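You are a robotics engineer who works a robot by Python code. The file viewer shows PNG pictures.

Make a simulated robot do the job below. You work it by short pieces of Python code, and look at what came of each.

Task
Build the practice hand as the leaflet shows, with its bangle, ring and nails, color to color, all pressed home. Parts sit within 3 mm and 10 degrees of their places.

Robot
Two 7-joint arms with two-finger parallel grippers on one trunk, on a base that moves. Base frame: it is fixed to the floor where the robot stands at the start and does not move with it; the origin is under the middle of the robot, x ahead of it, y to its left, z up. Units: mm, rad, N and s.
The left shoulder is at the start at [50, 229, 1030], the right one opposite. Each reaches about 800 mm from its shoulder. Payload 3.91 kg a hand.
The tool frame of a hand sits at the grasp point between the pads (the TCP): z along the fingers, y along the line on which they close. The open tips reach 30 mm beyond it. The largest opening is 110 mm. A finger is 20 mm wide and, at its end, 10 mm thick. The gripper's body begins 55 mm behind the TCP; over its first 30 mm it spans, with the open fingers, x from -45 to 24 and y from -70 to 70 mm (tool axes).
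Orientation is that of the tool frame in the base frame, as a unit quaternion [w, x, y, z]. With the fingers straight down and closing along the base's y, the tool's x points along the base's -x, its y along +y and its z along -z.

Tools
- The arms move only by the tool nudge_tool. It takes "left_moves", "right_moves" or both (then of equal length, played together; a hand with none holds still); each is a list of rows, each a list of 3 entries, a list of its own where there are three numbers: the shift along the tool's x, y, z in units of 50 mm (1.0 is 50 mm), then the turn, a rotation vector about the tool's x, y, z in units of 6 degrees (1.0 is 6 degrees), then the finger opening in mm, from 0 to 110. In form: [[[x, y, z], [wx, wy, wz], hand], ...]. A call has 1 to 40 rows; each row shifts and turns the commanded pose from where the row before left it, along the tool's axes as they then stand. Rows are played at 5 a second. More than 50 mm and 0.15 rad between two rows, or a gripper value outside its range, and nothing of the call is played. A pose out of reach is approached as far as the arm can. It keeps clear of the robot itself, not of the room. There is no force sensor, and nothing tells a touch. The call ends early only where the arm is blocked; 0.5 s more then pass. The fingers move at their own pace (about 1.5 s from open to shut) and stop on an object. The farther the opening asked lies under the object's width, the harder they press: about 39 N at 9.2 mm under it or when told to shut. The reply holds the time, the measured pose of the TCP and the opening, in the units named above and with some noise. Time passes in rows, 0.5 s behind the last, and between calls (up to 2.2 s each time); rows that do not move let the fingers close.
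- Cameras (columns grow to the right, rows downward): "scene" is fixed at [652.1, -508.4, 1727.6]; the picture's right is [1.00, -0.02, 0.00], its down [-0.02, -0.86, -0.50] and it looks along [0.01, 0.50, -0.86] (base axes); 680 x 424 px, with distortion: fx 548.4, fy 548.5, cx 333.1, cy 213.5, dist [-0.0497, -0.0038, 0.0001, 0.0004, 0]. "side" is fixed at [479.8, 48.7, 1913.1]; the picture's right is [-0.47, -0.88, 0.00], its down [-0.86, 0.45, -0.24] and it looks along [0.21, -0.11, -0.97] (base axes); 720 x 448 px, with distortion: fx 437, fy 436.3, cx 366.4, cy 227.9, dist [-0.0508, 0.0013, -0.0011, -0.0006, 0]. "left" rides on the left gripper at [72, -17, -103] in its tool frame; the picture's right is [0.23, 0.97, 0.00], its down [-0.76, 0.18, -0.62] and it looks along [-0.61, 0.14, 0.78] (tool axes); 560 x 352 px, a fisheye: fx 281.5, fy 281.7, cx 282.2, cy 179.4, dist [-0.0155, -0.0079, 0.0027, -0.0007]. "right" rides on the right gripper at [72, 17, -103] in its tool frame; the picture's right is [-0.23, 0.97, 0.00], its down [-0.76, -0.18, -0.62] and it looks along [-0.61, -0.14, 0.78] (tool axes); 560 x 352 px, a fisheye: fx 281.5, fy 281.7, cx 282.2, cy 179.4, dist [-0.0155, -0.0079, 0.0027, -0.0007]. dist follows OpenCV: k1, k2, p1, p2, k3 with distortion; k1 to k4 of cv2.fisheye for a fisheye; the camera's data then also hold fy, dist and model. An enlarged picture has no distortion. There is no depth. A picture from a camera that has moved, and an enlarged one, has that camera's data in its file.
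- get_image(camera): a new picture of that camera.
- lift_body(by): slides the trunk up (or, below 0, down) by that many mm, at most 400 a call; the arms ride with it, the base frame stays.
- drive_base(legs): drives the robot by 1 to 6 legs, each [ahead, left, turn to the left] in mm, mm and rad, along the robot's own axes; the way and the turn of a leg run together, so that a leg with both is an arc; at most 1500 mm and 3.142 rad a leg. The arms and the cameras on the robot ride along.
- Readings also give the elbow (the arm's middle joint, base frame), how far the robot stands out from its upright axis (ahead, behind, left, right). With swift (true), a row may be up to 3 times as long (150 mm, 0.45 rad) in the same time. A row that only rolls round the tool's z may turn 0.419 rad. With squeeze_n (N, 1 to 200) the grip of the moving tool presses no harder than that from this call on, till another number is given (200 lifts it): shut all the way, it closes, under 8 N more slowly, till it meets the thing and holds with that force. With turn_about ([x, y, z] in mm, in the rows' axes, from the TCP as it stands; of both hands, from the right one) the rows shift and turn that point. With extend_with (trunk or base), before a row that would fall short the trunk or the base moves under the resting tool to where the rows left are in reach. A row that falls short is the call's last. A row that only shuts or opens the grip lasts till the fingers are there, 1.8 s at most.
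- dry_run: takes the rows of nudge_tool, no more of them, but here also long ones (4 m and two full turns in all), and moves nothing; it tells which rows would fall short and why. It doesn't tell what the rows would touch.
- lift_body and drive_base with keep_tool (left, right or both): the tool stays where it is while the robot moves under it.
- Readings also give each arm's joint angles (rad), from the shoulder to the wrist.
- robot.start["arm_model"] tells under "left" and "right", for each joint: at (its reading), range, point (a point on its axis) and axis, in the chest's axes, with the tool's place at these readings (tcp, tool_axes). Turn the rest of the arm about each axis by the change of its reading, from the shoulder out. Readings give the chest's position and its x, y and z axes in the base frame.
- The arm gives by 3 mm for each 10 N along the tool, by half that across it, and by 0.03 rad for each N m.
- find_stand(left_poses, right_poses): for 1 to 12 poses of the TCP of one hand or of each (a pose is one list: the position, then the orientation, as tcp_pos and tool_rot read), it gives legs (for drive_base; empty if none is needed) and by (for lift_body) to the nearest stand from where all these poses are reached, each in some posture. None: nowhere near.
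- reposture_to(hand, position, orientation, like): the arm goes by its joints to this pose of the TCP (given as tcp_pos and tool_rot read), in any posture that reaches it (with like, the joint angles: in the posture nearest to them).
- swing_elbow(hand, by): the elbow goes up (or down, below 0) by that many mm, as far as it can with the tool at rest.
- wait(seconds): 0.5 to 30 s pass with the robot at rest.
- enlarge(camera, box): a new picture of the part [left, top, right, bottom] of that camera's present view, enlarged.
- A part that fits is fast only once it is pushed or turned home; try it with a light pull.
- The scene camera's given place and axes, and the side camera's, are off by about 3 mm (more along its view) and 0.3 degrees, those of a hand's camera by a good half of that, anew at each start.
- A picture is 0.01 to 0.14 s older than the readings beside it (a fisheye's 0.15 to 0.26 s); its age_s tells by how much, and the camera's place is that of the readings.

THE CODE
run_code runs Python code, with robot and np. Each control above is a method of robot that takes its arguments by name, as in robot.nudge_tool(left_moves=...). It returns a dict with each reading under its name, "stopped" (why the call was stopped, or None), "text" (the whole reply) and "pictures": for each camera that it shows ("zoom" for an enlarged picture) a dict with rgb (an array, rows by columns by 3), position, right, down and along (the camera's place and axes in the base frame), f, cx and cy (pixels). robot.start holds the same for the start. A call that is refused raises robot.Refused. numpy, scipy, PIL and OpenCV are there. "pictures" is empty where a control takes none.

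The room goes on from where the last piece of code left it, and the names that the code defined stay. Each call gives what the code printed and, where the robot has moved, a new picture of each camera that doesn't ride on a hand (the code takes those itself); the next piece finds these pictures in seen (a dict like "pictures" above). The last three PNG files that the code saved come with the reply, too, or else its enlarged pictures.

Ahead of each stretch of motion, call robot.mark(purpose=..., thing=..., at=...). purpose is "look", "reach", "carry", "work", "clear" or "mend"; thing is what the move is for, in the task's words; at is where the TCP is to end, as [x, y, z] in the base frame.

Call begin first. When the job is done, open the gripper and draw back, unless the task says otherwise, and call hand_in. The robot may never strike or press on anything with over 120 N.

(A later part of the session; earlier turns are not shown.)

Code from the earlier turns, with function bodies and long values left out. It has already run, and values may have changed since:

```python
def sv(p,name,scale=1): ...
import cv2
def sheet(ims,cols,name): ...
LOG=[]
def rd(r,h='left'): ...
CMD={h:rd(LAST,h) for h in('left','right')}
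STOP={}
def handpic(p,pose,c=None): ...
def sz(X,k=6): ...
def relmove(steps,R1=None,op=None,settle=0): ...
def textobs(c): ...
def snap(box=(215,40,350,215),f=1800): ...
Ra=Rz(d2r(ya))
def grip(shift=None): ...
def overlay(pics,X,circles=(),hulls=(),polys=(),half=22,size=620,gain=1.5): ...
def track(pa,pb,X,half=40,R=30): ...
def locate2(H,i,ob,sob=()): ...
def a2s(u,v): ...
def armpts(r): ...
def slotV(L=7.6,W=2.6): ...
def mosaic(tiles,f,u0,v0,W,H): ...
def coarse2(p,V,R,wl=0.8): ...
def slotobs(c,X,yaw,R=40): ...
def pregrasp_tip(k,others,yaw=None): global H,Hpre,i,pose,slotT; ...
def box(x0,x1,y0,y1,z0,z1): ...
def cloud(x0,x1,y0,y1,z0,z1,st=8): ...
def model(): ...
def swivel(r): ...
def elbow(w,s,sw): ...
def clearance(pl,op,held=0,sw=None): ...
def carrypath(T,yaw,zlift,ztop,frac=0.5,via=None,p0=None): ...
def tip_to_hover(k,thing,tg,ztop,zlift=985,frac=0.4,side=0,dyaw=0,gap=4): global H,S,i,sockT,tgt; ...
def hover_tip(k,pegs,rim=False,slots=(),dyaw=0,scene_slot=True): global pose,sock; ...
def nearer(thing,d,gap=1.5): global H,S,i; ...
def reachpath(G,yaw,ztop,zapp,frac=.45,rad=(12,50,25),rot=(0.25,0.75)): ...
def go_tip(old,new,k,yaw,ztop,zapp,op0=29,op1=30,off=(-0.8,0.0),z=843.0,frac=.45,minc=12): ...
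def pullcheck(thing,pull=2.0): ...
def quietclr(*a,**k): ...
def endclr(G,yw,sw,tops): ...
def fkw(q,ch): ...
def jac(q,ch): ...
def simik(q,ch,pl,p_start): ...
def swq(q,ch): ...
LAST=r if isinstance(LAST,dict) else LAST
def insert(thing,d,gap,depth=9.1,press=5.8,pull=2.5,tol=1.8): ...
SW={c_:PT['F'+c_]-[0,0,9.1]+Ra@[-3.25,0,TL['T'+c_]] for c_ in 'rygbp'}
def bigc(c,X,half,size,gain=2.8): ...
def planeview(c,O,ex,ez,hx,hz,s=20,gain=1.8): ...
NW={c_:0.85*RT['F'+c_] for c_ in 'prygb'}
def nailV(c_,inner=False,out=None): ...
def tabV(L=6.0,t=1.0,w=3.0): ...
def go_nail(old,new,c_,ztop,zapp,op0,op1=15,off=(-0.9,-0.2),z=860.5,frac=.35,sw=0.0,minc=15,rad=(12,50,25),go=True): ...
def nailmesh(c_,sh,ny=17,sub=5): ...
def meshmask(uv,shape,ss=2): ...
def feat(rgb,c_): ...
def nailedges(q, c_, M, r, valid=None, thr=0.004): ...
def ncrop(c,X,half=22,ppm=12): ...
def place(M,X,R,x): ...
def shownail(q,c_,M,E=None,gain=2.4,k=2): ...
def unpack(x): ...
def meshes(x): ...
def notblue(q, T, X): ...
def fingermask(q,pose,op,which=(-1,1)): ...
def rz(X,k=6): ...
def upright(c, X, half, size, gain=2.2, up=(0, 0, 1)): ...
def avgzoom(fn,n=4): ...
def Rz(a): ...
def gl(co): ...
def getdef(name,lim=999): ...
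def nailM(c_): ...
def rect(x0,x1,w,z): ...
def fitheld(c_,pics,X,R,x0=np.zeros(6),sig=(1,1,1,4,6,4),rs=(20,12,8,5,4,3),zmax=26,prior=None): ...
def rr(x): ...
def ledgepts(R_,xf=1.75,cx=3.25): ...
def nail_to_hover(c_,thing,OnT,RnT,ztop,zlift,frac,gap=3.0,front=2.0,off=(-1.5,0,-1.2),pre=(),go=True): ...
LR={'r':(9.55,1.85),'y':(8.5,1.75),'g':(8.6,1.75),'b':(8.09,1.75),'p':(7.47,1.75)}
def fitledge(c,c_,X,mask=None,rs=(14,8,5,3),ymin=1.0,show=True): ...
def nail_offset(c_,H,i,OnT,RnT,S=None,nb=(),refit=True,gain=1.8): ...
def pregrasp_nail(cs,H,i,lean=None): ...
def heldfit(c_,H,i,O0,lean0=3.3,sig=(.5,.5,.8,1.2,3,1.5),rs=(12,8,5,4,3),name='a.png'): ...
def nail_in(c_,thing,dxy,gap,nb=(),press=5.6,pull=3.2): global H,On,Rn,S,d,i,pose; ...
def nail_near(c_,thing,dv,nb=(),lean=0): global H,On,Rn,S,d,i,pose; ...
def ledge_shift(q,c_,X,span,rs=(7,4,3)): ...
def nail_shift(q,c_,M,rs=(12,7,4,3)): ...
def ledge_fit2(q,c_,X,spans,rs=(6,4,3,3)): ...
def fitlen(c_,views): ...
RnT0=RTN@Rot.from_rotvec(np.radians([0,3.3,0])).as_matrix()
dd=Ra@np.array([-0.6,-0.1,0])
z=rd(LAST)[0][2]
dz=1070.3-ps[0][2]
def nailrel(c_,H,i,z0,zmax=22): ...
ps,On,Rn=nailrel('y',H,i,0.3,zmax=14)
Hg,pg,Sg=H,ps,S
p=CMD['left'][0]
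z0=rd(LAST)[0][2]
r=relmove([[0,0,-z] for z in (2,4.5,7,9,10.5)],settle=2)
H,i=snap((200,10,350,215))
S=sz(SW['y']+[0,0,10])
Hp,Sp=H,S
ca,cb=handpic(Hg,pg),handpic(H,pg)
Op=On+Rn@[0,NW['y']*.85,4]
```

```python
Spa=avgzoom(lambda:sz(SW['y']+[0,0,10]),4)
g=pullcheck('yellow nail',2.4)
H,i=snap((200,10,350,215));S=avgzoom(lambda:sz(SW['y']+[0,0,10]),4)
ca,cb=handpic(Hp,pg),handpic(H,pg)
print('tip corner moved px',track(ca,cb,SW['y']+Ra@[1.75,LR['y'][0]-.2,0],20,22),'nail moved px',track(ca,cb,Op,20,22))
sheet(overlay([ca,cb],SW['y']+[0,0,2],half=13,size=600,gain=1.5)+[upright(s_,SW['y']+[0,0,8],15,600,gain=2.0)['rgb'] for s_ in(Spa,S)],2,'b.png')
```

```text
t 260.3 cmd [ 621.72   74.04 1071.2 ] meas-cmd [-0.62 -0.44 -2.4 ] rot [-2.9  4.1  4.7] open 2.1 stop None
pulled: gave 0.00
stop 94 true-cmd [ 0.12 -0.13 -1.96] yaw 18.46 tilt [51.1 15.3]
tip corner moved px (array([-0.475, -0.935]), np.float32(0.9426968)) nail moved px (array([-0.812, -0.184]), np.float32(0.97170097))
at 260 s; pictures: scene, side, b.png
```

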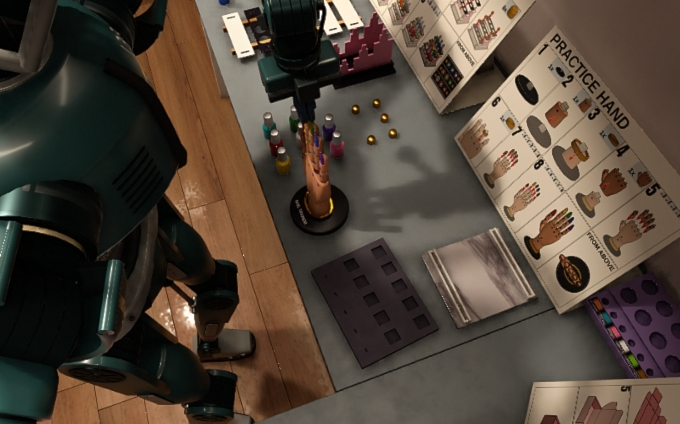

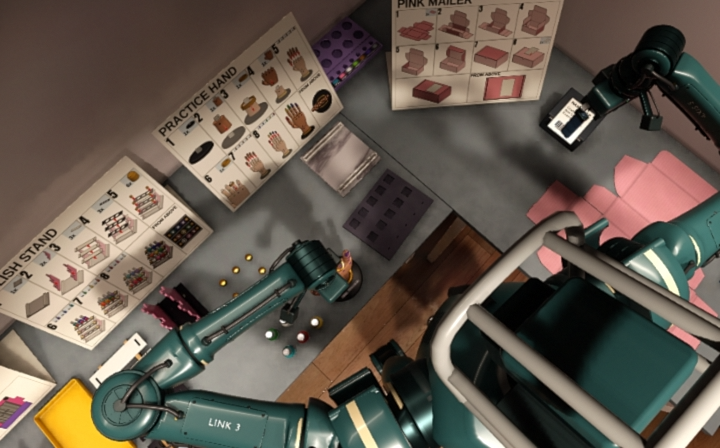

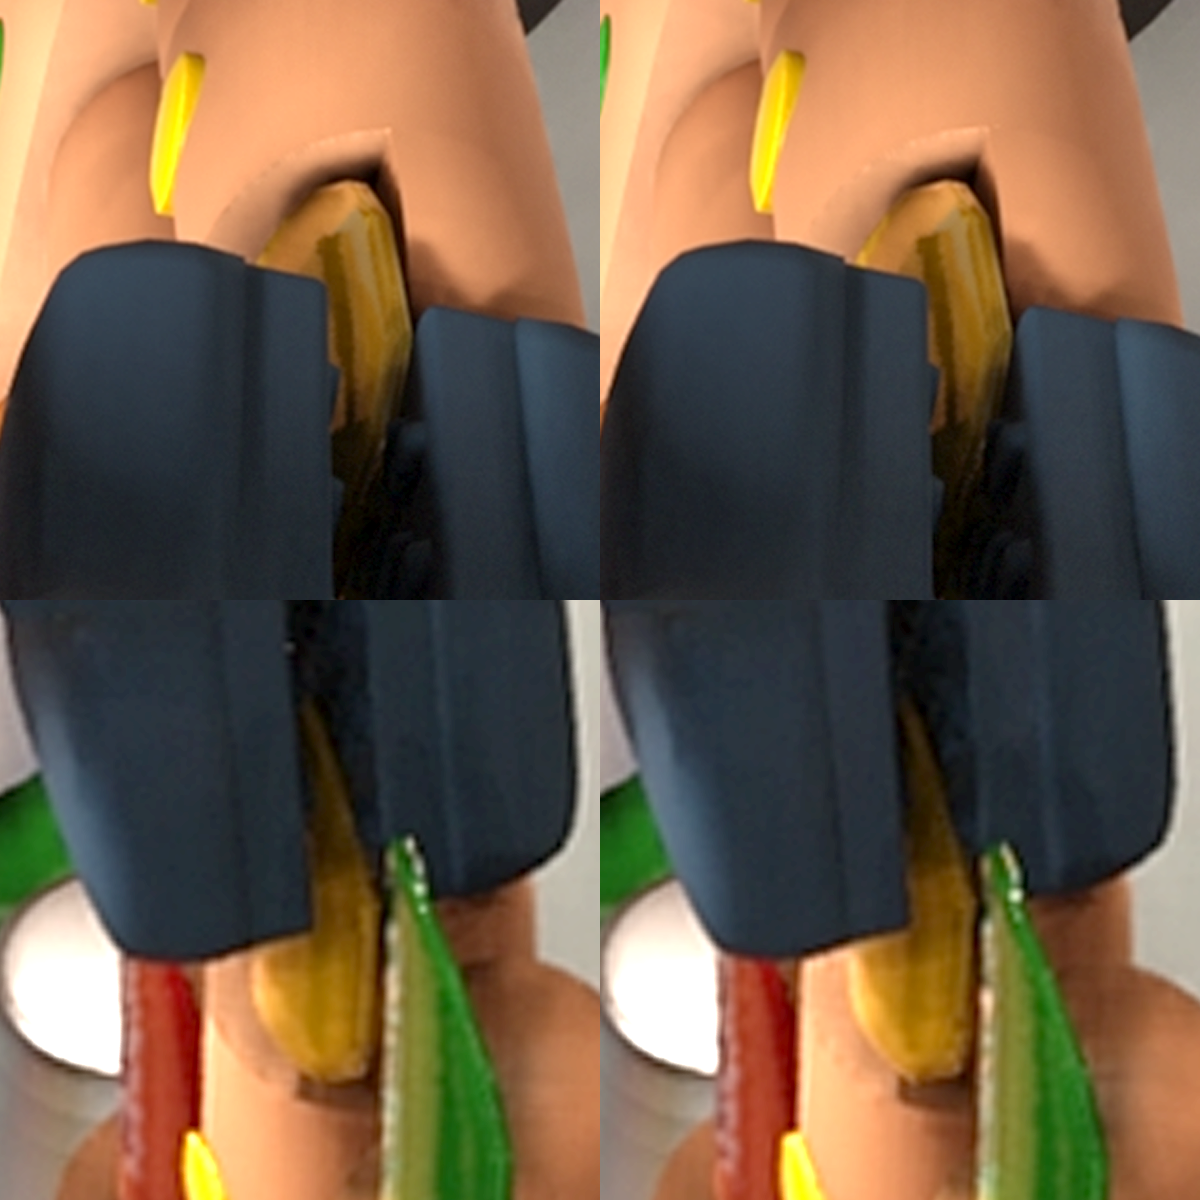

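```python
for t,(pc,Rc),p,R,o in LOG:
    print('%.1f'%t,np.round(pc,1).tolist(),np.round(Ra.T@(p-pc),1).tolist(),o)
```

```text
7.2 [762.2, 51.3, 925.0] [2.9, -0.5, -1.3] 62.4
9.2 [764.1, 52.7, 856.0] [-1.6, 0.2, 0.2] 36.8
11.7 [637.6, 41.3, 896.0] [-0.9, 1.0, -0.2] 36.8
13.2 [639.5, 42.5, 881.0] [-0.9, -0.2, 0.1] 36.8
14.7 [639.5, 42.5, 866.0] [-2.0, -0.2, 6.1] 36.8
15.8 [639.5, 42.5, 874.5] [-1.9, -0.1, -2.4] 36.8
17.1 [638.2, 42.1, 874.5] [-0.5, -0.5, 0.3] 50.0
20.1 [859.3, 166.2, 833.0] [-2.0, -1.6, -0.1] 66.3
21.2 [859.8, 168.2, 833.0] [-2.4, 0.6, -0.1] 51.7
24.1 [638.4, 40.6, 908.0] [0.2, 0.1, -2.0] 51.7
26.5 [638.4, 40.6, 844.5] [-0.2, -0.5, 3.7] 51.7
28.0 [638.4, 40.6, 851.0] [-0.9, -0.3, 0.5] 51.7
28.9 [638.8, 40.9, 847.5] [-0.6, 2.0, -0.1] 61.8
32.0 [894.7, 27.9, 893.0] [-0.1, -1.7, -1.7] 43.9
32.8 [894.7, 27.9, 893.0] [0.1, -1.5, -1.9] 26.0
35.7 [638.8, 39.7, 987.0] [-1.2, 1.0, 0.9] 26.0
37.4 [640.6, 39.5, 968.0] [-2.4, 0.1, 0.2] 26.0
38.8 [640.6, 39.5, 953.5] [-1.6, 0.7, 7.0] 26.0
39.7 [640.6, 39.5, 962.9] [-0.5, 0.5, -2.5] 26.0
40.4 [640.6, 39.5, 962.9] [0.8, -1.5, -0.3] 38.3
43.2 [767.6, -95.4, 848.0] [0.0, 0.4, -1.1] 30.0
44.0 [767.6, -95.4, 848.0] [-0.0, 0.3, -1.1] 13.6
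46.7 [649.3, 7.3, 1013.9] [-1.6, -0.4, -0.8] 13.6
47.4 [649.8, 9.2, 1009.7] [-0.4, 1.0, 0.2] 13.6
49.1 [649.9, 7.2, 1009.2] [-0.4, -0.3, -0.4] 13.6
50.1 [650.2, 7.3, 1003.3] [-1.1, -0.9, 0.2] 13.6
51.2 [650.2, 7.3, 993.7] [-0.0, 0.4, 5.9] 13.6
52.1 [650.2, 7.3, 1001.6] [0.0, 0.9, -1.8] 13.6
52.7 [650.2, 7.3, 1001.6] [0.5, -0.7, 1.0] 29.6
56.0 [799.4, -162.4, 854.0] [0.0, -0.6, 0.3] 29.6
56.8 [799.4, -162.4, 854.0] [0.1, -0.5, 0.3] 14.8
60.7 [642.6, 29.5, 1019.2] [-0.4, 0.0, 0.6] 14.7
62.0 [642.7, 29.4, 1009.6] [-0.6, 1.1, 1.0] 14.7
63.1 [642.7, 29.4, 1000.0] [-1.2, 0.1, 6.4] 14.7
64.2 [642.7, 29.4, 1008.4] [-1.2, 0.1, -2.0] 14.7
64.8 [642.7, 29.4, 1008.4] [-1.9, -1.3, 1.5] 29.8
67.8 [750.1, -58.6, 855.0] [-0.9, 0.8, -1.5] 29.8
68.6 [750.1, -58.6, 855.0] [-1.0, 0.8, -1.6] 16.0
72.1 [635.2, 52.3, 1019.5] [-1.8, -0.0, 0.4] 16.0
73.4 [635.6, 52.3, 1011.3] [-1.6, -0.0, -1.3] 16.0
74.5 [635.6, 52.3, 1001.7] [-0.2, -0.3, 5.9] 16.0
75.4 [635.6, 52.3, 1009.6] [-0.1, -0.1, -2.0] 16.0
76.3 [635.6, 52.3, 1009.6] [-0.5, 0.1, -0.8] 30.1
80.2 [814.6, -194.5, 853.0] [-1.6, 0.2, 1.4] 30.1
81.4 [816.1, -193.8, 853.0] [-0.8, 0.4, -0.3] 15.3
85.7 [628.0, 74.2, 1019.5] [-2.9, 0.3, 1.5] 15.3
87.2 [628.2, 74.8, 1008.2] [-0.9, 0.5, 0.7] 15.3
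88.3 [628.2, 74.8, 998.6] [-0.5, -0.1, 7.1] 15.2
89.2 [628.2, 74.8, 1007.7] [-1.3, 0.2, -3.0] 15.2
89.8 [628.2, 74.8, 1007.7] [-1.2, 0.7, -0.4] 30.2
93.3 [781.4, -124.5, 852.0] [0.3, 1.0, -0.3] 33.3
94.1 [781.4, -124.5, 852.0] [0.3, 1.0, -0.2] 18.1
98.4 [619.4, 100.7, 981.1] [-2.0, 0.2, -1.2] 18.1
99.9 [619.9, 100.4, 971.1] [-1.4, -0.4, -0.5] 18.1
101.0 [619.9, 100.4, 961.5] [-1.3, -0.2, 5.2] 18.1
101.9 [619.9, 100.4, 968.7] [-1.2, -0.8, -1.7] 18.1
102.8 [619.9, 100.4, 968.7] [-0.6, -0.9, -1.0] 35.8
106.3 [501.6, 362.0, 833.0] [-1.1, 0.1, -0.3] 35.8
107.4 [503.0, 361.7, 832.2] [-2.2, -0.8, 0.4] 20.9
111.7 [642.3, 30.5, 1035.6] [-1.6, 0.1, -0.8] 20.9
113.4 [643.3, 30.7, 1028.6] [0.4, 0.2, 0.6] 20.8
115.7 [643.3, 30.7, 986.1] [0.1, -0.1, 2.9] 20.6
116.4 [642.7, 30.7, 988.5] [0.7, -0.2, 0.4] 32.5
121.1 [714.3, -118.6, 843.0] [-2.6, 2.1, -1.3] 32.5
122.3 [716.1, -117.7, 843.0] [-1.9, -0.3, -0.4] 18.2
126.4 [619.4, 100.7, 1002.8] [-1.3, 0.7, 0.7] 18.2
127.7 [621.0, 99.9, 1000.3] [-1.3, -1.0, 0.9] 18.2
128.6 [620.5, 100.1, 994.5] [-1.8, -0.3, 0.2] 18.2
129.7 [620.5, 100.1, 984.9] [-1.2, 0.6, 5.2] 18.2
130.6 [620.5, 100.1, 992.1] [-1.0, 0.4, -1.8] 18.2
131.2 [620.5, 100.1, 992.1] [-0.2, 0.5, -0.4] 30.6
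135.3 [747.7, -187.4, 843.0] [-1.7, 1.0, 1.3] 30.6
136.1 [747.7, -187.4, 843.0] [-1.6, 1.1, 1.3] 13.7
139.6 [650.7, 5.7, 1042.3] [-2.3, 0.8, 0.4] 13.7
140.9 [651.0, 5.3, 1033.4] [-0.9, 0.7, 0.0] 13.7
142.0 [651.0, 5.3, 1023.8] [-1.3, 0.7, 5.5] 13.7
142.9 [651.0, 5.3, 1031.3] [-1.1, 1.2, -1.8] 13.7
143.5 [651.0, 5.3, 1031.3] [-1.3, 0.3, -1.0] 28.8
147.0 [731.3, -152.6, 843.0] [-0.5, 0.9, -2.1] 30.0
147.8 [731.3, -152.6, 843.0] [-0.4, 0.9, -2.1] 15.2
151.5 [642.7, 29.8, 1049.9] [-0.4, 0.8, -2.5] 15.2
152.6 [642.5, 28.9, 1042.9] [-1.1, 0.9, -0.8] 15.2
153.7 [642.5, 28.9, 1033.3] [-0.2, -0.3, 4.7] 15.2
154.6 [642.5, 28.9, 1041.0] [-0.1, 0.1, -2.9] 15.2
155.2 [642.5, 28.9, 1041.0] [-0.5, -1.4, -0.5] 30.3
159.7 [698.5, -83.9, 882.0] [-0.6, -0.2, -1.8] 30.3
161.2 [698.9, -83.0, 844.5] [-0.5, -0.1, -1.2] 30.3
162.0 [698.9, -83.0, 844.5] [-0.5, -0.1, -1.2] 15.8
165.9 [627.1, 76.2, 1050.2] [-0.9, 0.1, -2.1] 15.8
167.0 [627.9, 75.9, 1042.8] [-0.5, 1.2, -0.4] 15.8
168.2 [627.9, 75.9, 1032.9] [-0.2, -0.4, 4.0] 15.8
169.0 [627.9, 75.9, 1039.9] [0.1, -0.2, -2.9] 15.8
169.6 [627.9, 75.9, 1039.9] [-0.8, 0.1, -0.5] 29.0
173.7 [763.8, -221.3, 844.5] [-0.9, 1.2, -2.8] 30.0
174.5 [763.8, -221.3, 844.5] [-0.8, 1.2, -2.7] 16.3
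178.6 [635.3, 52.6, 1055.1] [-2.4, 0.3, -1.8] 16.3
179.7 [636.1, 53.0, 1047.7] [-1.6, 0.2, -0.2] 16.3
180.8 [636.1, 53.0, 1037.8] [-2.1, -0.3, 3.1] 16.3
181.7 [636.1, 53.0, 1043.9] [-2.0, -0.1, -2.9] 16.3
182.3 [636.1, 53.0, 1043.9] [-0.1, -0.7, -1.2] 28.7
186.2 [700.4, -208.8, 860.5] [-0.3, 1.5, -1.9] 15.5
186.9 [700.4, -208.8, 860.5] [-0.1, -0.0, 0.1] 1.9
189.2 [701.0, -208.6, 930.5] [-1.6, -0.2, -2.0] 1.9
193.3 [613.0, 98.1, 1029.3] [-0.2, 0.2, -0.7] 1.9
194.4 [614.5, 99.1, 1028.9] [-0.7, -0.7, -0.8] 2.0
195.3 [614.5, 99.4, 1024.3] [-2.7, -1.6, 0.4] 2.0
196.4 [614.5, 99.4, 1015.9] [-1.2, 0.4, 5.3] 2.0
197.3 [614.5, 99.4, 1023.8] [-1.7, 0.7, -1.9] 2.0
197.9 [614.5, 99.4, 1025.0] [-1.6, 1.0, -2.7] 2.0
198.4 [614.5, 99.4, 1025.0] [-0.9, -0.5, -1.2] 14.6
202.3 [651.7, -105.8, 860.0] [-1.4, 0.2, -2.3] 14.6
203.5 [652.6, -105.4, 860.7] [0.1, 0.6, -1.7] 2.1
207.0 [635.7, 28.2, 1084.3] [-1.1, 1.0, -0.6] 2.1
208.1 [637.1, 27.6, 1081.4] [0.1, 0.4, -0.2] 2.1
209.2 [637.0, 28.1, 1076.5] [-0.7, 0.1, 0.7] 2.1
210.2 [637.0, 28.1, 1068.5] [-1.6, -0.2, 5.4] 2.1
211.1 [637.0, 28.1, 1077.1] [0.1, 1.5, -2.7] 2.1
211.7 [637.0, 28.1, 1077.1] [0.3, -0.6, -2.7] 15.1
215.2 [668.3, -139.9, 860.8] [-0.6, 1.5, -2.0] 15.1
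216.3 [667.7, -140.2, 860.8] [-0.3, -0.6, -0.2] 1.8
220.2 [629.0, 49.2, 1090.1] [-1.5, 0.4, -0.4] 1.7
221.3 [629.6, 49.7, 1089.4] [0.8, -0.9, -1.2] 1.7
222.2 [629.5, 50.3, 1084.5] [-2.1, 0.6, 0.3] 1.7
223.3 [629.5, 50.3, 1076.2] [-2.2, -1.7, 4.7] 1.7
224.2 [629.5, 50.3, 1084.1] [-1.6, 0.5, -3.0] 1.7
224.8 [629.5, 50.3, 1084.1] [-1.5, 0.6, -0.2] 14.9
228.5 [683.1, -175.1, 860.2] [-0.1, -1.1, -0.3] 14.9
229.6 [683.2, -174.3, 859.0] [-2.0, -0.9, 0.5] 2.2
233.7 [621.1, 72.8, 1079.5] [-0.0, 1.3, -1.2] 2.2
234.7 [621.1, 73.5, 1073.9] [0.4, -0.8, -0.4] 2.2
236.0 [621.1, 73.5, 1066.2] [-0.2, -0.7, 5.0] 2.3
236.8 [621.1, 73.5, 1074.4] [-0.2, -0.1, -3.6] 2.3
237.4 [621.1, 73.5, 1074.4] [-0.2, -0.6, 0.2] 15.2
241.5 [715.5, -243.6, 860.0] [-0.2, -0.1, -2.7] 15.2
242.4 [716.0, -242.8, 860.3] [-1.7, -0.7, -1.0] 2.4
246.1 [643.8, 3.8, 1069.7] [0.5, -0.3, -0.7] 2.3
247.2 [644.3, 5.5, 1067.3] [0.6, 0.3, -1.2] 2.3
248.1 [644.6, 5.0, 1062.1] [0.4, -0.5, -0.4] 2.3
249.2 [644.6, 5.0, 1053.8] [-1.5, -0.7, 4.8] 2.3
250.1 [644.6, 5.0, 1061.8] [-0.2, -0.5, -3.2] 2.3
250.8 [644.6, 5.0, 1061.8] [-0.9, 0.3, -1.7] 16.1
253.1 [620.0, 130.0, 1190.0] [-2.2, 0.6, 0.2] 109.9
255.4 [622.3, 74.3, 1086.5] [-0.5, -0.9, -2.1] 15.6
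256.7 [621.7, 74.0, 1072.4] [0.4, -0.2, -2.3] 15.6
257.3 [621.7, 74.0, 1072.4] [0.2, -0.2, -2.3] 2.2
258.8 [621.7, 74.0, 1061.9] [0.9, -0.9, 6.9] 2.1
260.3 [621.7, 74.0, 1071.2] [-0.7, -0.2, -2.4] 2.1
at 260 s; pictures: none, as the robot has not moved
```

```python
Hq,Sq=H,S;z1=rd(LAST)[0][2]
r=relmove([[0,0,0.6],[0,0,1.0]],settle=2);print('gave',rd(r)[0][2]-z1)
H,i=snap((200,10,350,215));S=avgzoom(lambda:sz(SW['y']+[0,0,10]),4)
ca,cb=handpic(Hq,pg),handpic(H,pg)
print('tip corner moved px',track(ca,cb,SW['y']+Ra@[1.75,LR['y'][0]-.2,0],20,22),'nail moved px',track(ca,cb,Op,20,22))
sheet(overlay([ca,cb],SW['y']+[0,0,2],half=13,size=600,gain=1.5)+[upright(s_,SW['y']+[0,0,8],15,600,gain=2.0)['rgb'] for s_ in(Sq,S)],2,'b.png')
```

```text
t 261.2 cmd [ 621.72   74.04 1072.2 ] meas-cmd [-0.82 -0.74 -0.9 ] rot [-4.   2.5  3.1] open 2.1 stop None
gave 2.5
Traceback (most recent call last):
  File "code184", line 3, in <module>
    H,i=snap((200,10,350,215));S=avgzoom(lambda:sz(SW['y']+[0,0,10]),4)
        ~~~~^^^^^^^^^^^^^^^^^^
  File "code48", line 5, in snap
    H=hpic(*box,f);NS[0]+=1;mkstop(NS[0],LAST,H);i=NS[0]
                            ~~~~~~^^^^^^^^^^^^^^
  File "code21", line 3, in mkstop
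    a,Ra=rd(r);b,Rb=camtcp(p);RAW[i]=(a,Ra,b,Rb);return restop(i)
                    ~~~~~~^^^
  File "code17", line 44, in camtcp
    R=Rc(p)@RCT.T;return np.array(p['position'])-R@PCT,R
      ~~^^^
TypeError: 'numpy.ndarray' object is not callable
at 261 s; pictures: scene, side, 1831_zoom.png, 1832_zoom.png, 1833_zoom.png
```

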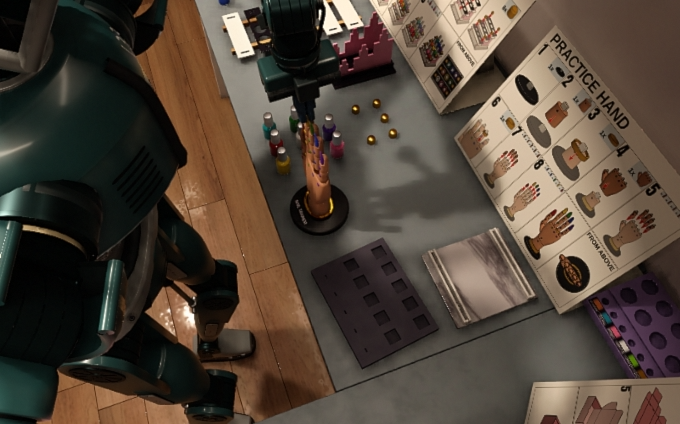

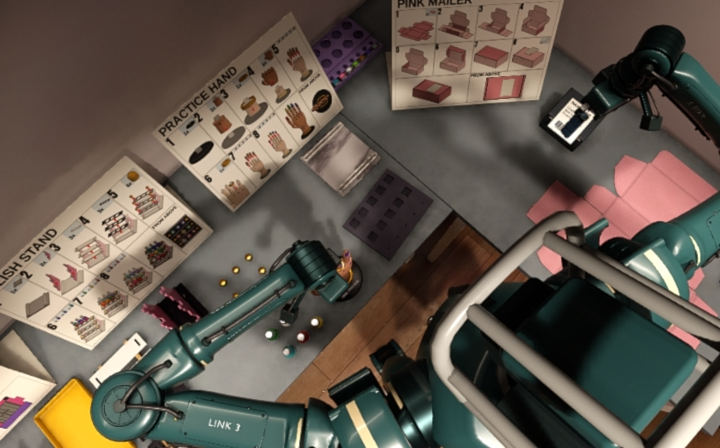

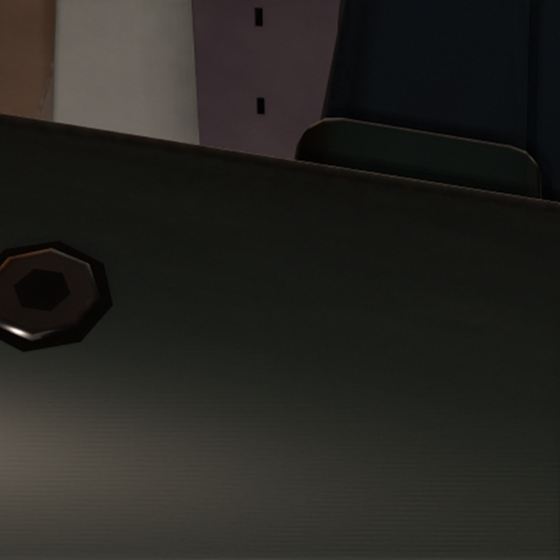

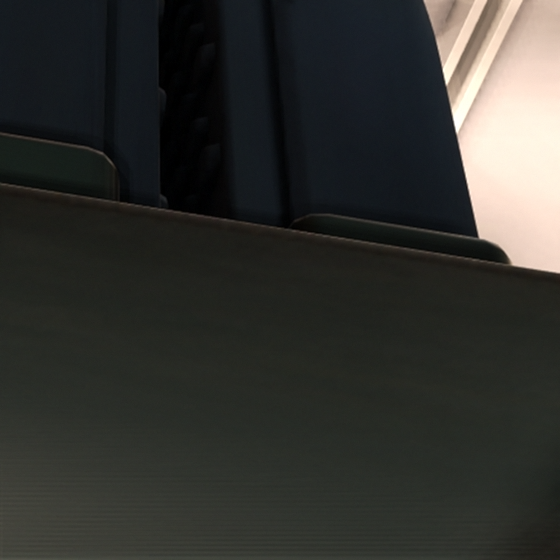

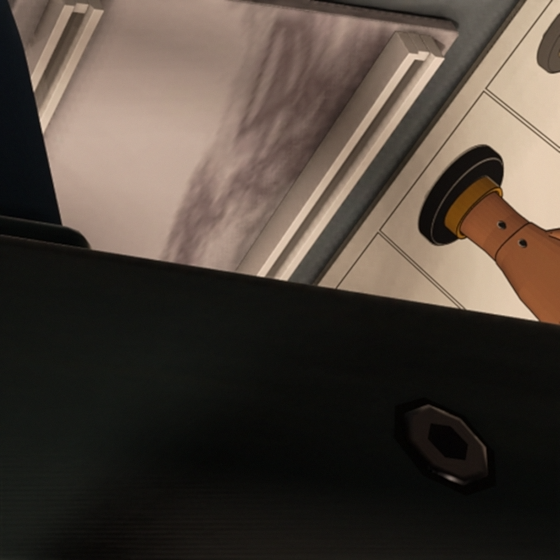

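```python
def Rc(p): return np.c_[np.array(p['right'],float),np.array(p['down'],float),np.array(p['along'],float)]
import types
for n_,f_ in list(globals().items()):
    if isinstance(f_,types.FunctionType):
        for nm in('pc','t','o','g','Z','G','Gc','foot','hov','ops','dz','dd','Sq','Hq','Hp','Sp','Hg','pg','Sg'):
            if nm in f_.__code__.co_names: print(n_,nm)
H,i=snap((200,10,350,215));S=avgzoom(lambda:sz(SW['y']+[0,0,10]),4)
ca,cb=handpic(Hq,pg),handpic(H,pg)
print('tip corner moved px',track(ca,cb,SW['y']+Ra@[1.75,LR['y'][0]-.2,0],20,22),'nail moved px',track(ca,cb,Op,20,22))
sheet(overlay([ca,cb],SW['y']+[0,0,2],half=13,size=600,gain=1.5)+[upright(s_,SW['y']+[0,0,8],15,600,gain=2.0)['rgb'] for s_ in(Sq,S)],2,'b.png')
```

```text
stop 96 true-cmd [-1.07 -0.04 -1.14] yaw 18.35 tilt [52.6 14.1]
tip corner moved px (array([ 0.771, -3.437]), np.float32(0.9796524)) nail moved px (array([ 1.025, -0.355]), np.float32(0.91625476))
at 261 s; pictures: b.png
```

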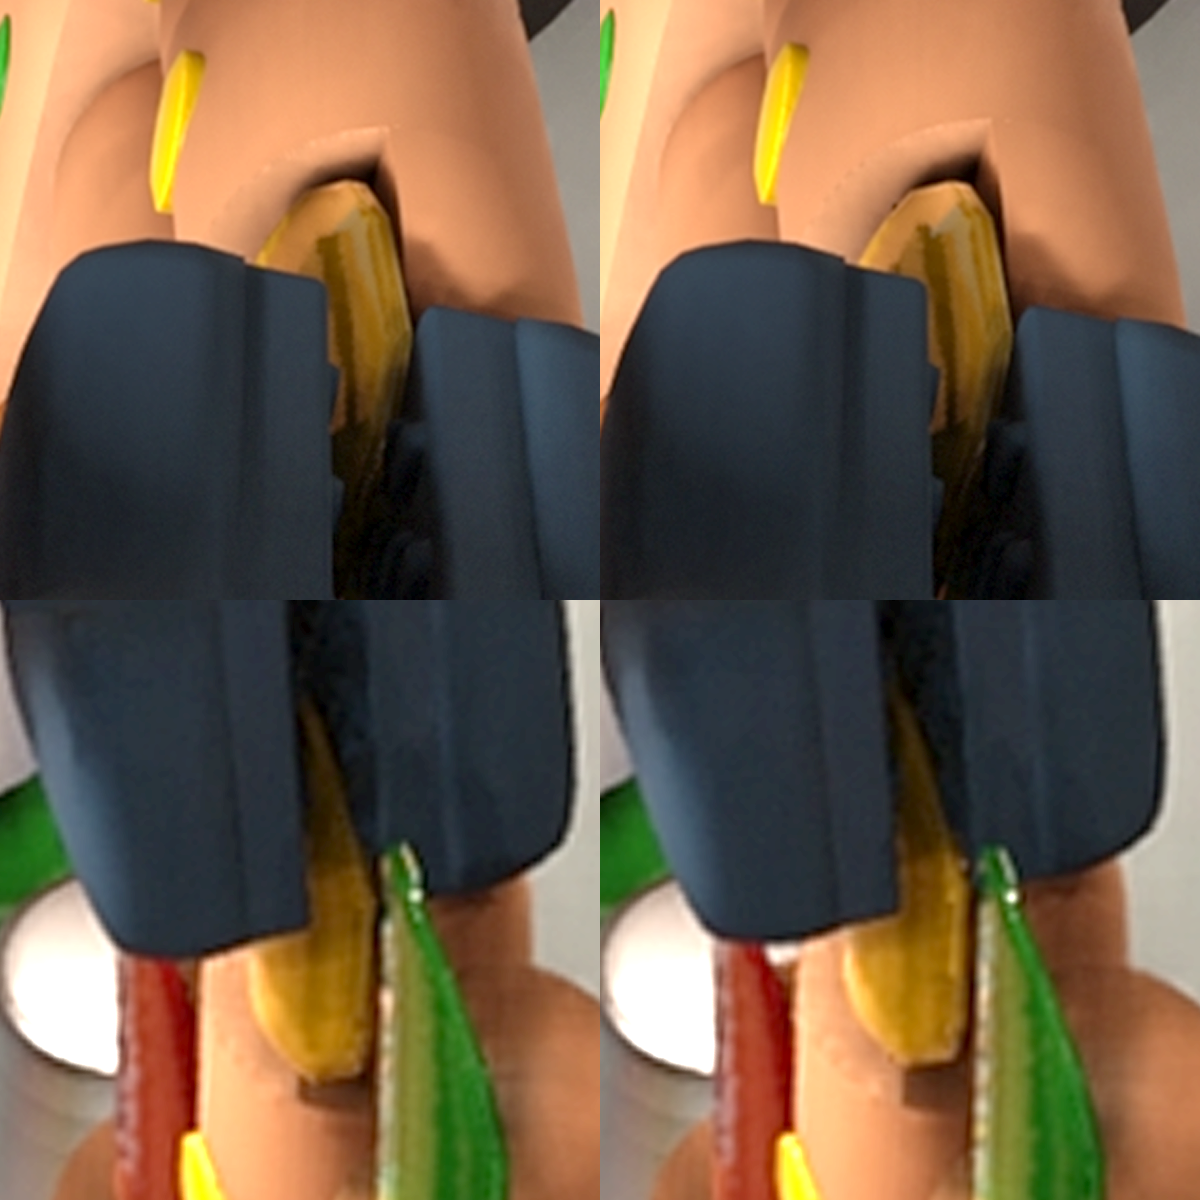

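```python
Href,pref=H,STOP[i]
p=CMD['left'][0]
robot.mark(purpose='mend',thing='yellow nail: freed by the pull, lift it clear to press it home again',at=[float(p[0]),float(p[1]),float(p[2]+16)])
r=relmove([[0,0,z] for z in(2.5,7.5,13,16)],settle=1)
H,i=snap((200,10,350,215));S=avgzoom(lambda:sz(SW['y']+[0,0,10]),3)
OnT,RnT,xh=heldfit('y',H,i,np.array([-0.25,-0.9,49.2]),name='b.png')
d,pose,On,Rn=nail_offset('y',H,i,OnT,RnT,S,refit=False)
sv(upright(S,SW['y']+[0,0,10],18,800,gain=2.0),'c.png')
```

```text
t 263.1 cmd [ 621.72   74.04 1088.2 ] meas-cmd [-0.22 -0.64 -1.6 ] rot [-3.5 -0.3  3. ] open 2.1 stop None
stop 97 true-cmd [-0.29 -0.84 -1.25] yaw 18.39 tilt [54.  14.5]
pose [ 0.93 -0.3   0.44 -2.27  5.64 -0.01] sd [0.23 0.59 1.1  1.96 0.54 1.44] n [21]
foot in tool [-1.34 -1.93 48.64]
hand fix [-0.3   0.28 -0.06  1.05  1.05 -0.43] res [ 0.2 -0.1 -0.3 -0. ]
ledge [ 0.18 -0.33  0.  ]
hand fix [-0.55  0.51 -0.25  0.12  0.15 -0.09] res [ 0.3 -0.  -0.3  0.1 -0.1 -0.3]
to go (X,Y,z) [  2.1    1.83 -12.37] lean [-2.4  2.4  0.1] true-cmd [-0.9  -0.06 -1.51]
at 263 s; pictures: scene, side, b.png, a.png, c.png
```

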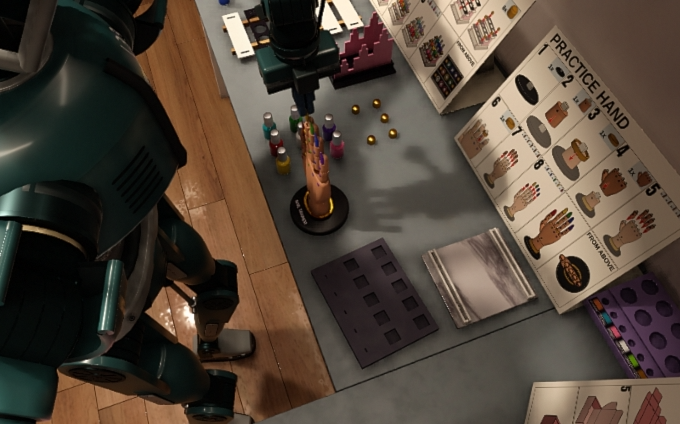

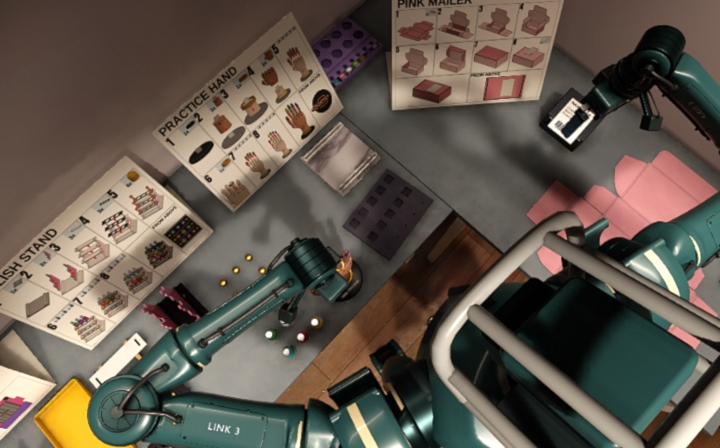

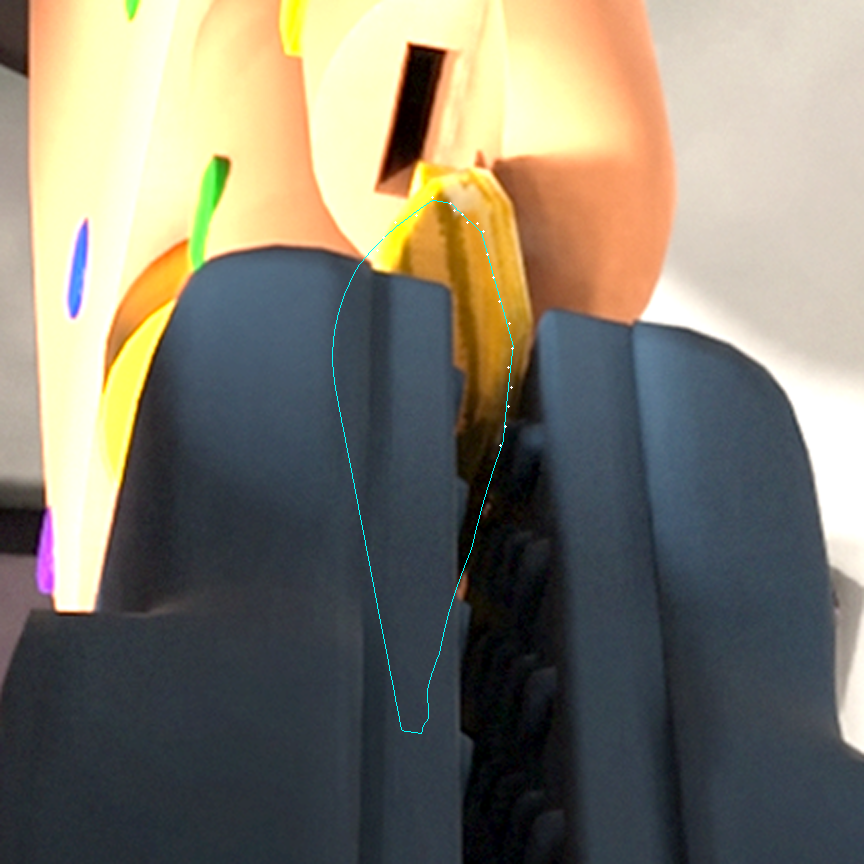

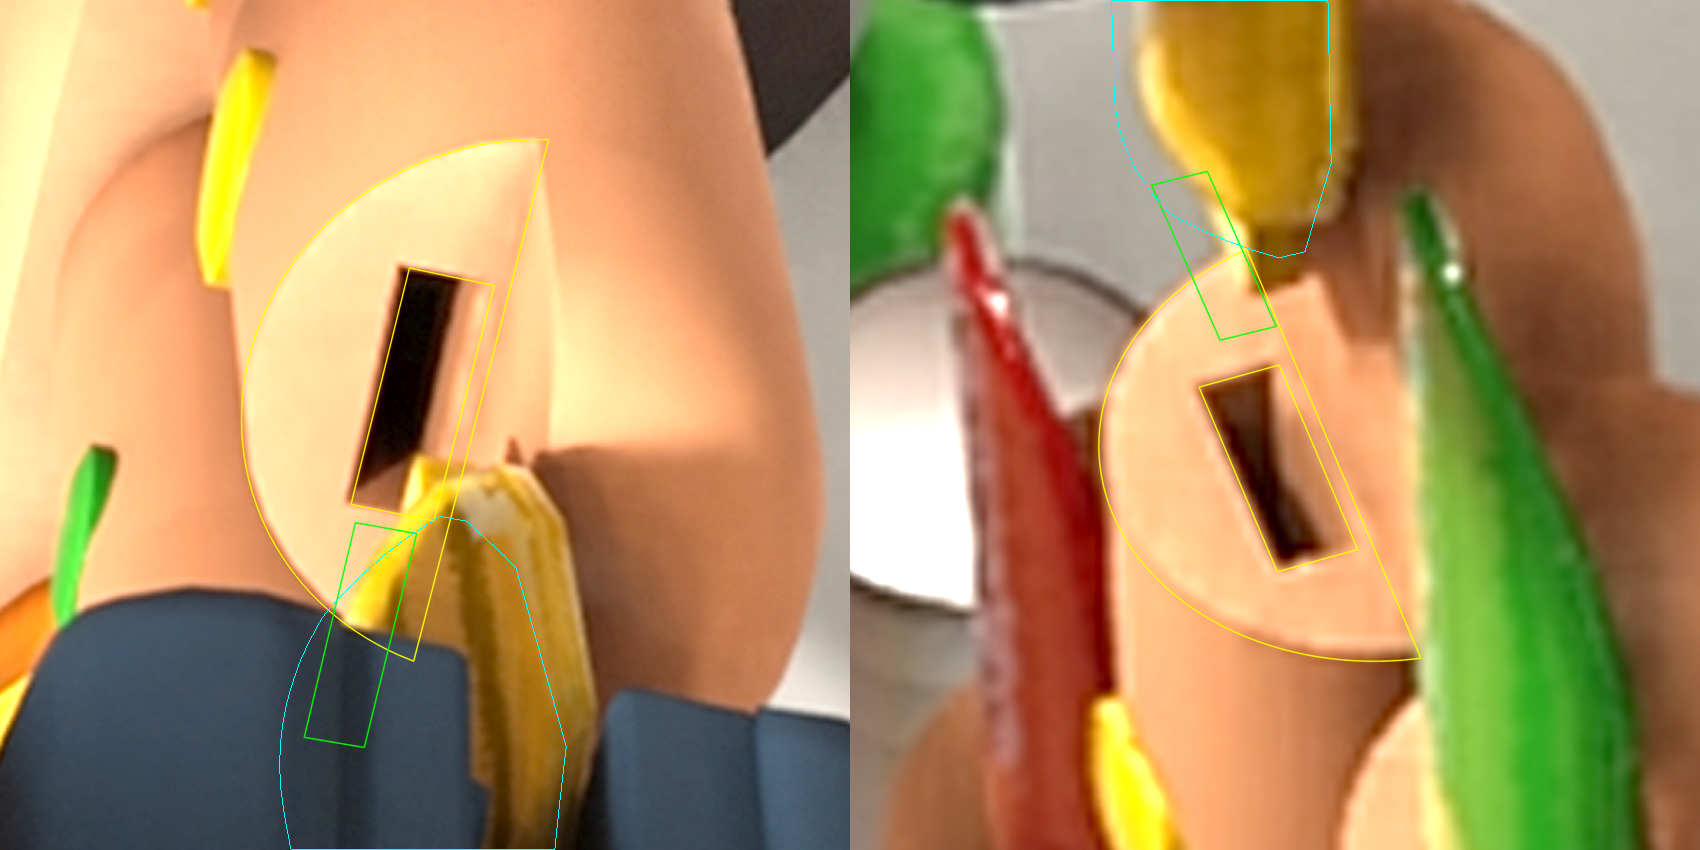

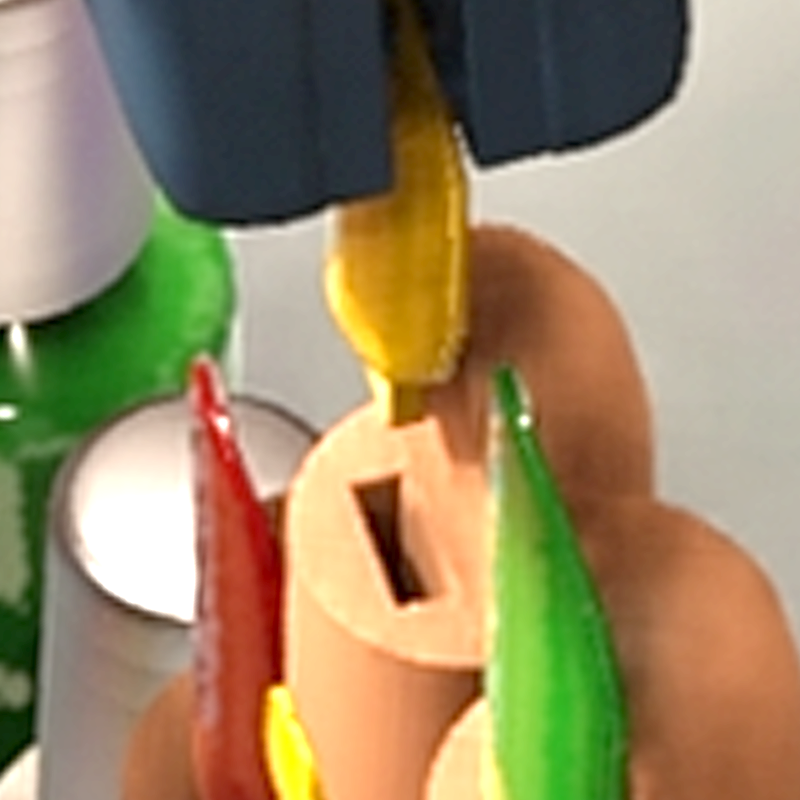

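```python
ca,cb=handpic(Href,pg),handpic(H,pg)
print('nail moved in grip px',track(ca,cb,Op,14,22))
OnT=np.array([-0.2,-0.7,49.3]);RnT=RnT0.copy()
OnT,RnT,xh=heldfit('y',H,i,OnT,sig=(.3,.3,.3,.5,1,.6),rs=(6,4,3,3),name='b.png')
d,pose,On,Rn=nail_offset('y',H,i,OnT,RnT,S,refit=False)
```

```text
nail moved in grip px (array([-21.53 , -10.362]), np.float32(0.5187616))
pose [ 0.41  0.02  0.02  0.12  5.46 -0.17] sd [0.11 0.17 0.28 0.5  0.4  0.68] n [22]
foot in tool [-0.14 -2.19 49.18]
hand fix [-0.3   0.28 -0.06  1.05  1.05 -0.43] res [ 0.2 -0.1 -0.3 -0. ]
ledge [ 0.18 -0.33  0.  ]
hand fix [-0.55  0.51 -0.25  0.12  0.15 -0.09] res [ 0.3 -0.  -0.3  0.1 -0.1 -0.3]
to go (X,Y,z) [  2.31   0.43 -11.81] lean [-0.1  2.3 -0. ] true-cmd [-0.9  -0.06 -1.51]
at 263 s; pictures: b.png, a.png
```

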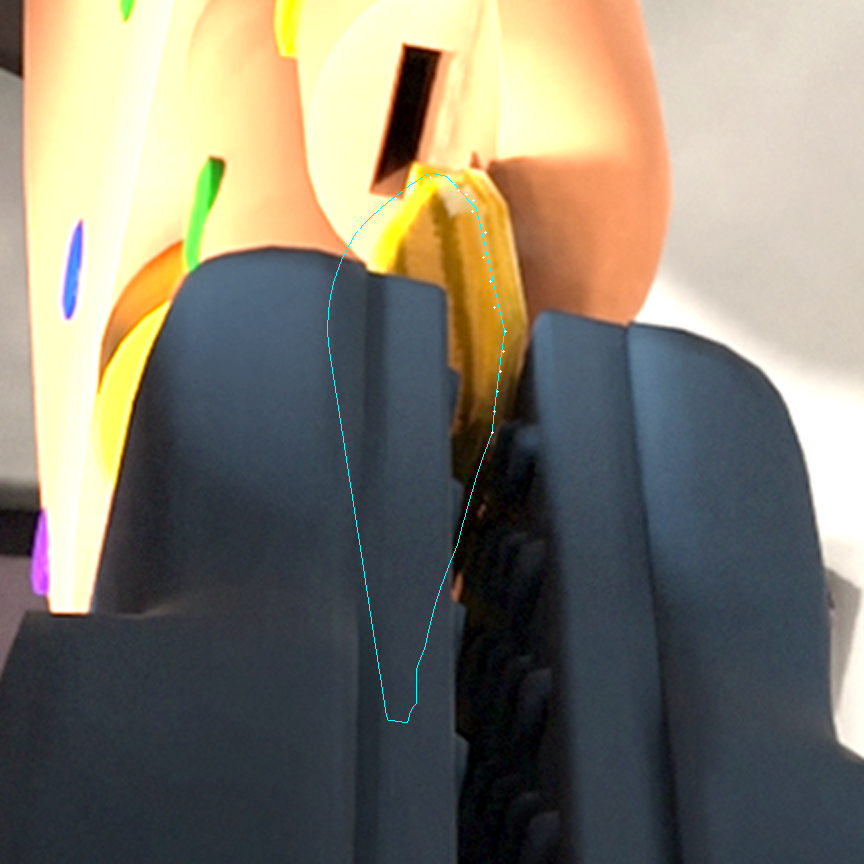

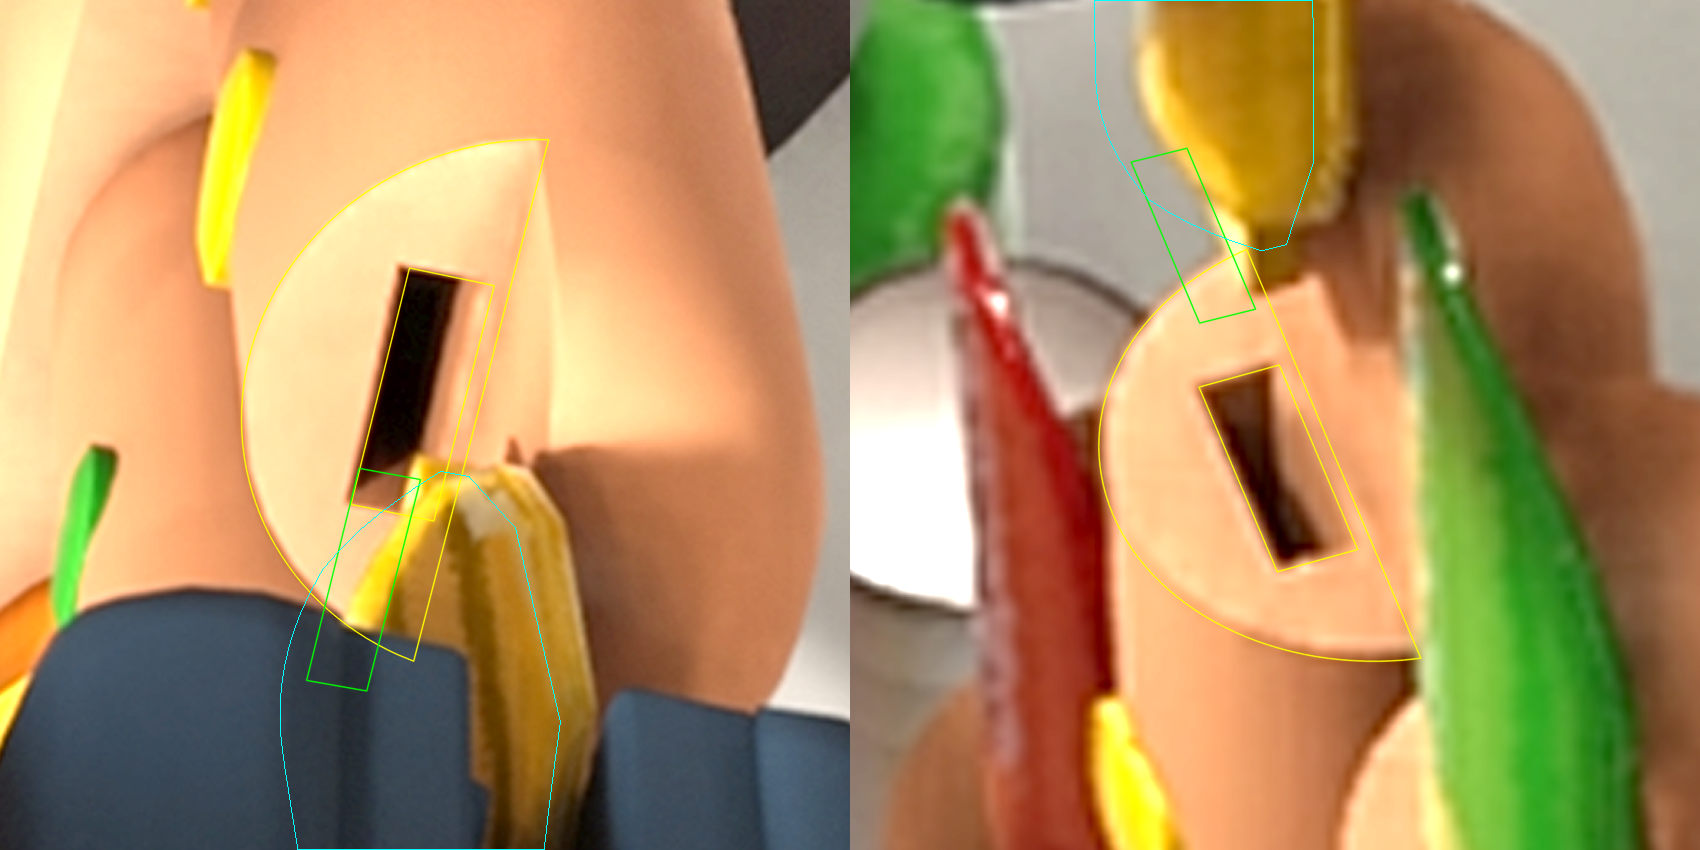

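```python
OnT,RnT,xh=heldfit('y',H,i,np.array([-0.1,0.55,49.0]),sig=(.3,.3,.3,.6,1,.6),rs=(6,4,3,3),name='b.png')
d,pose,On,Rn=nail_offset('y',H,i,OnT,RnT,S,refit=False)
sheet(overlay([ca,cb],SW['y']+[0,0,2],half=13,size=600,gain=1.5),2,'c.png')
```

```text
pose [-0.04  0.49 -0.07  0.6   4.16 -0.09] sd [0.1  0.33 0.33 1.21 0.32 0.58] n [29]
foot in tool [ 0.6  -0.94 49.02]
hand fix [-0.3   0.28 -0.06  1.05  1.05 -0.43] res [ 0.2 -0.1 -0.3 -0. ]
ledge [ 0.18 -0.33  0.  ]
hand fix [-0.55  0.51 -0.25  0.12  0.15 -0.09] res [ 0.3 -0.  -0.3  0.1 -0.1 -0.3]
to go (X,Y,z) [  0.97  -0.36 -12.04] lean [0.4 1.  0.1] true-cmd [-0.9  -0.06 -1.51]
at 263 s; pictures: b.png, a.png, c.png
```

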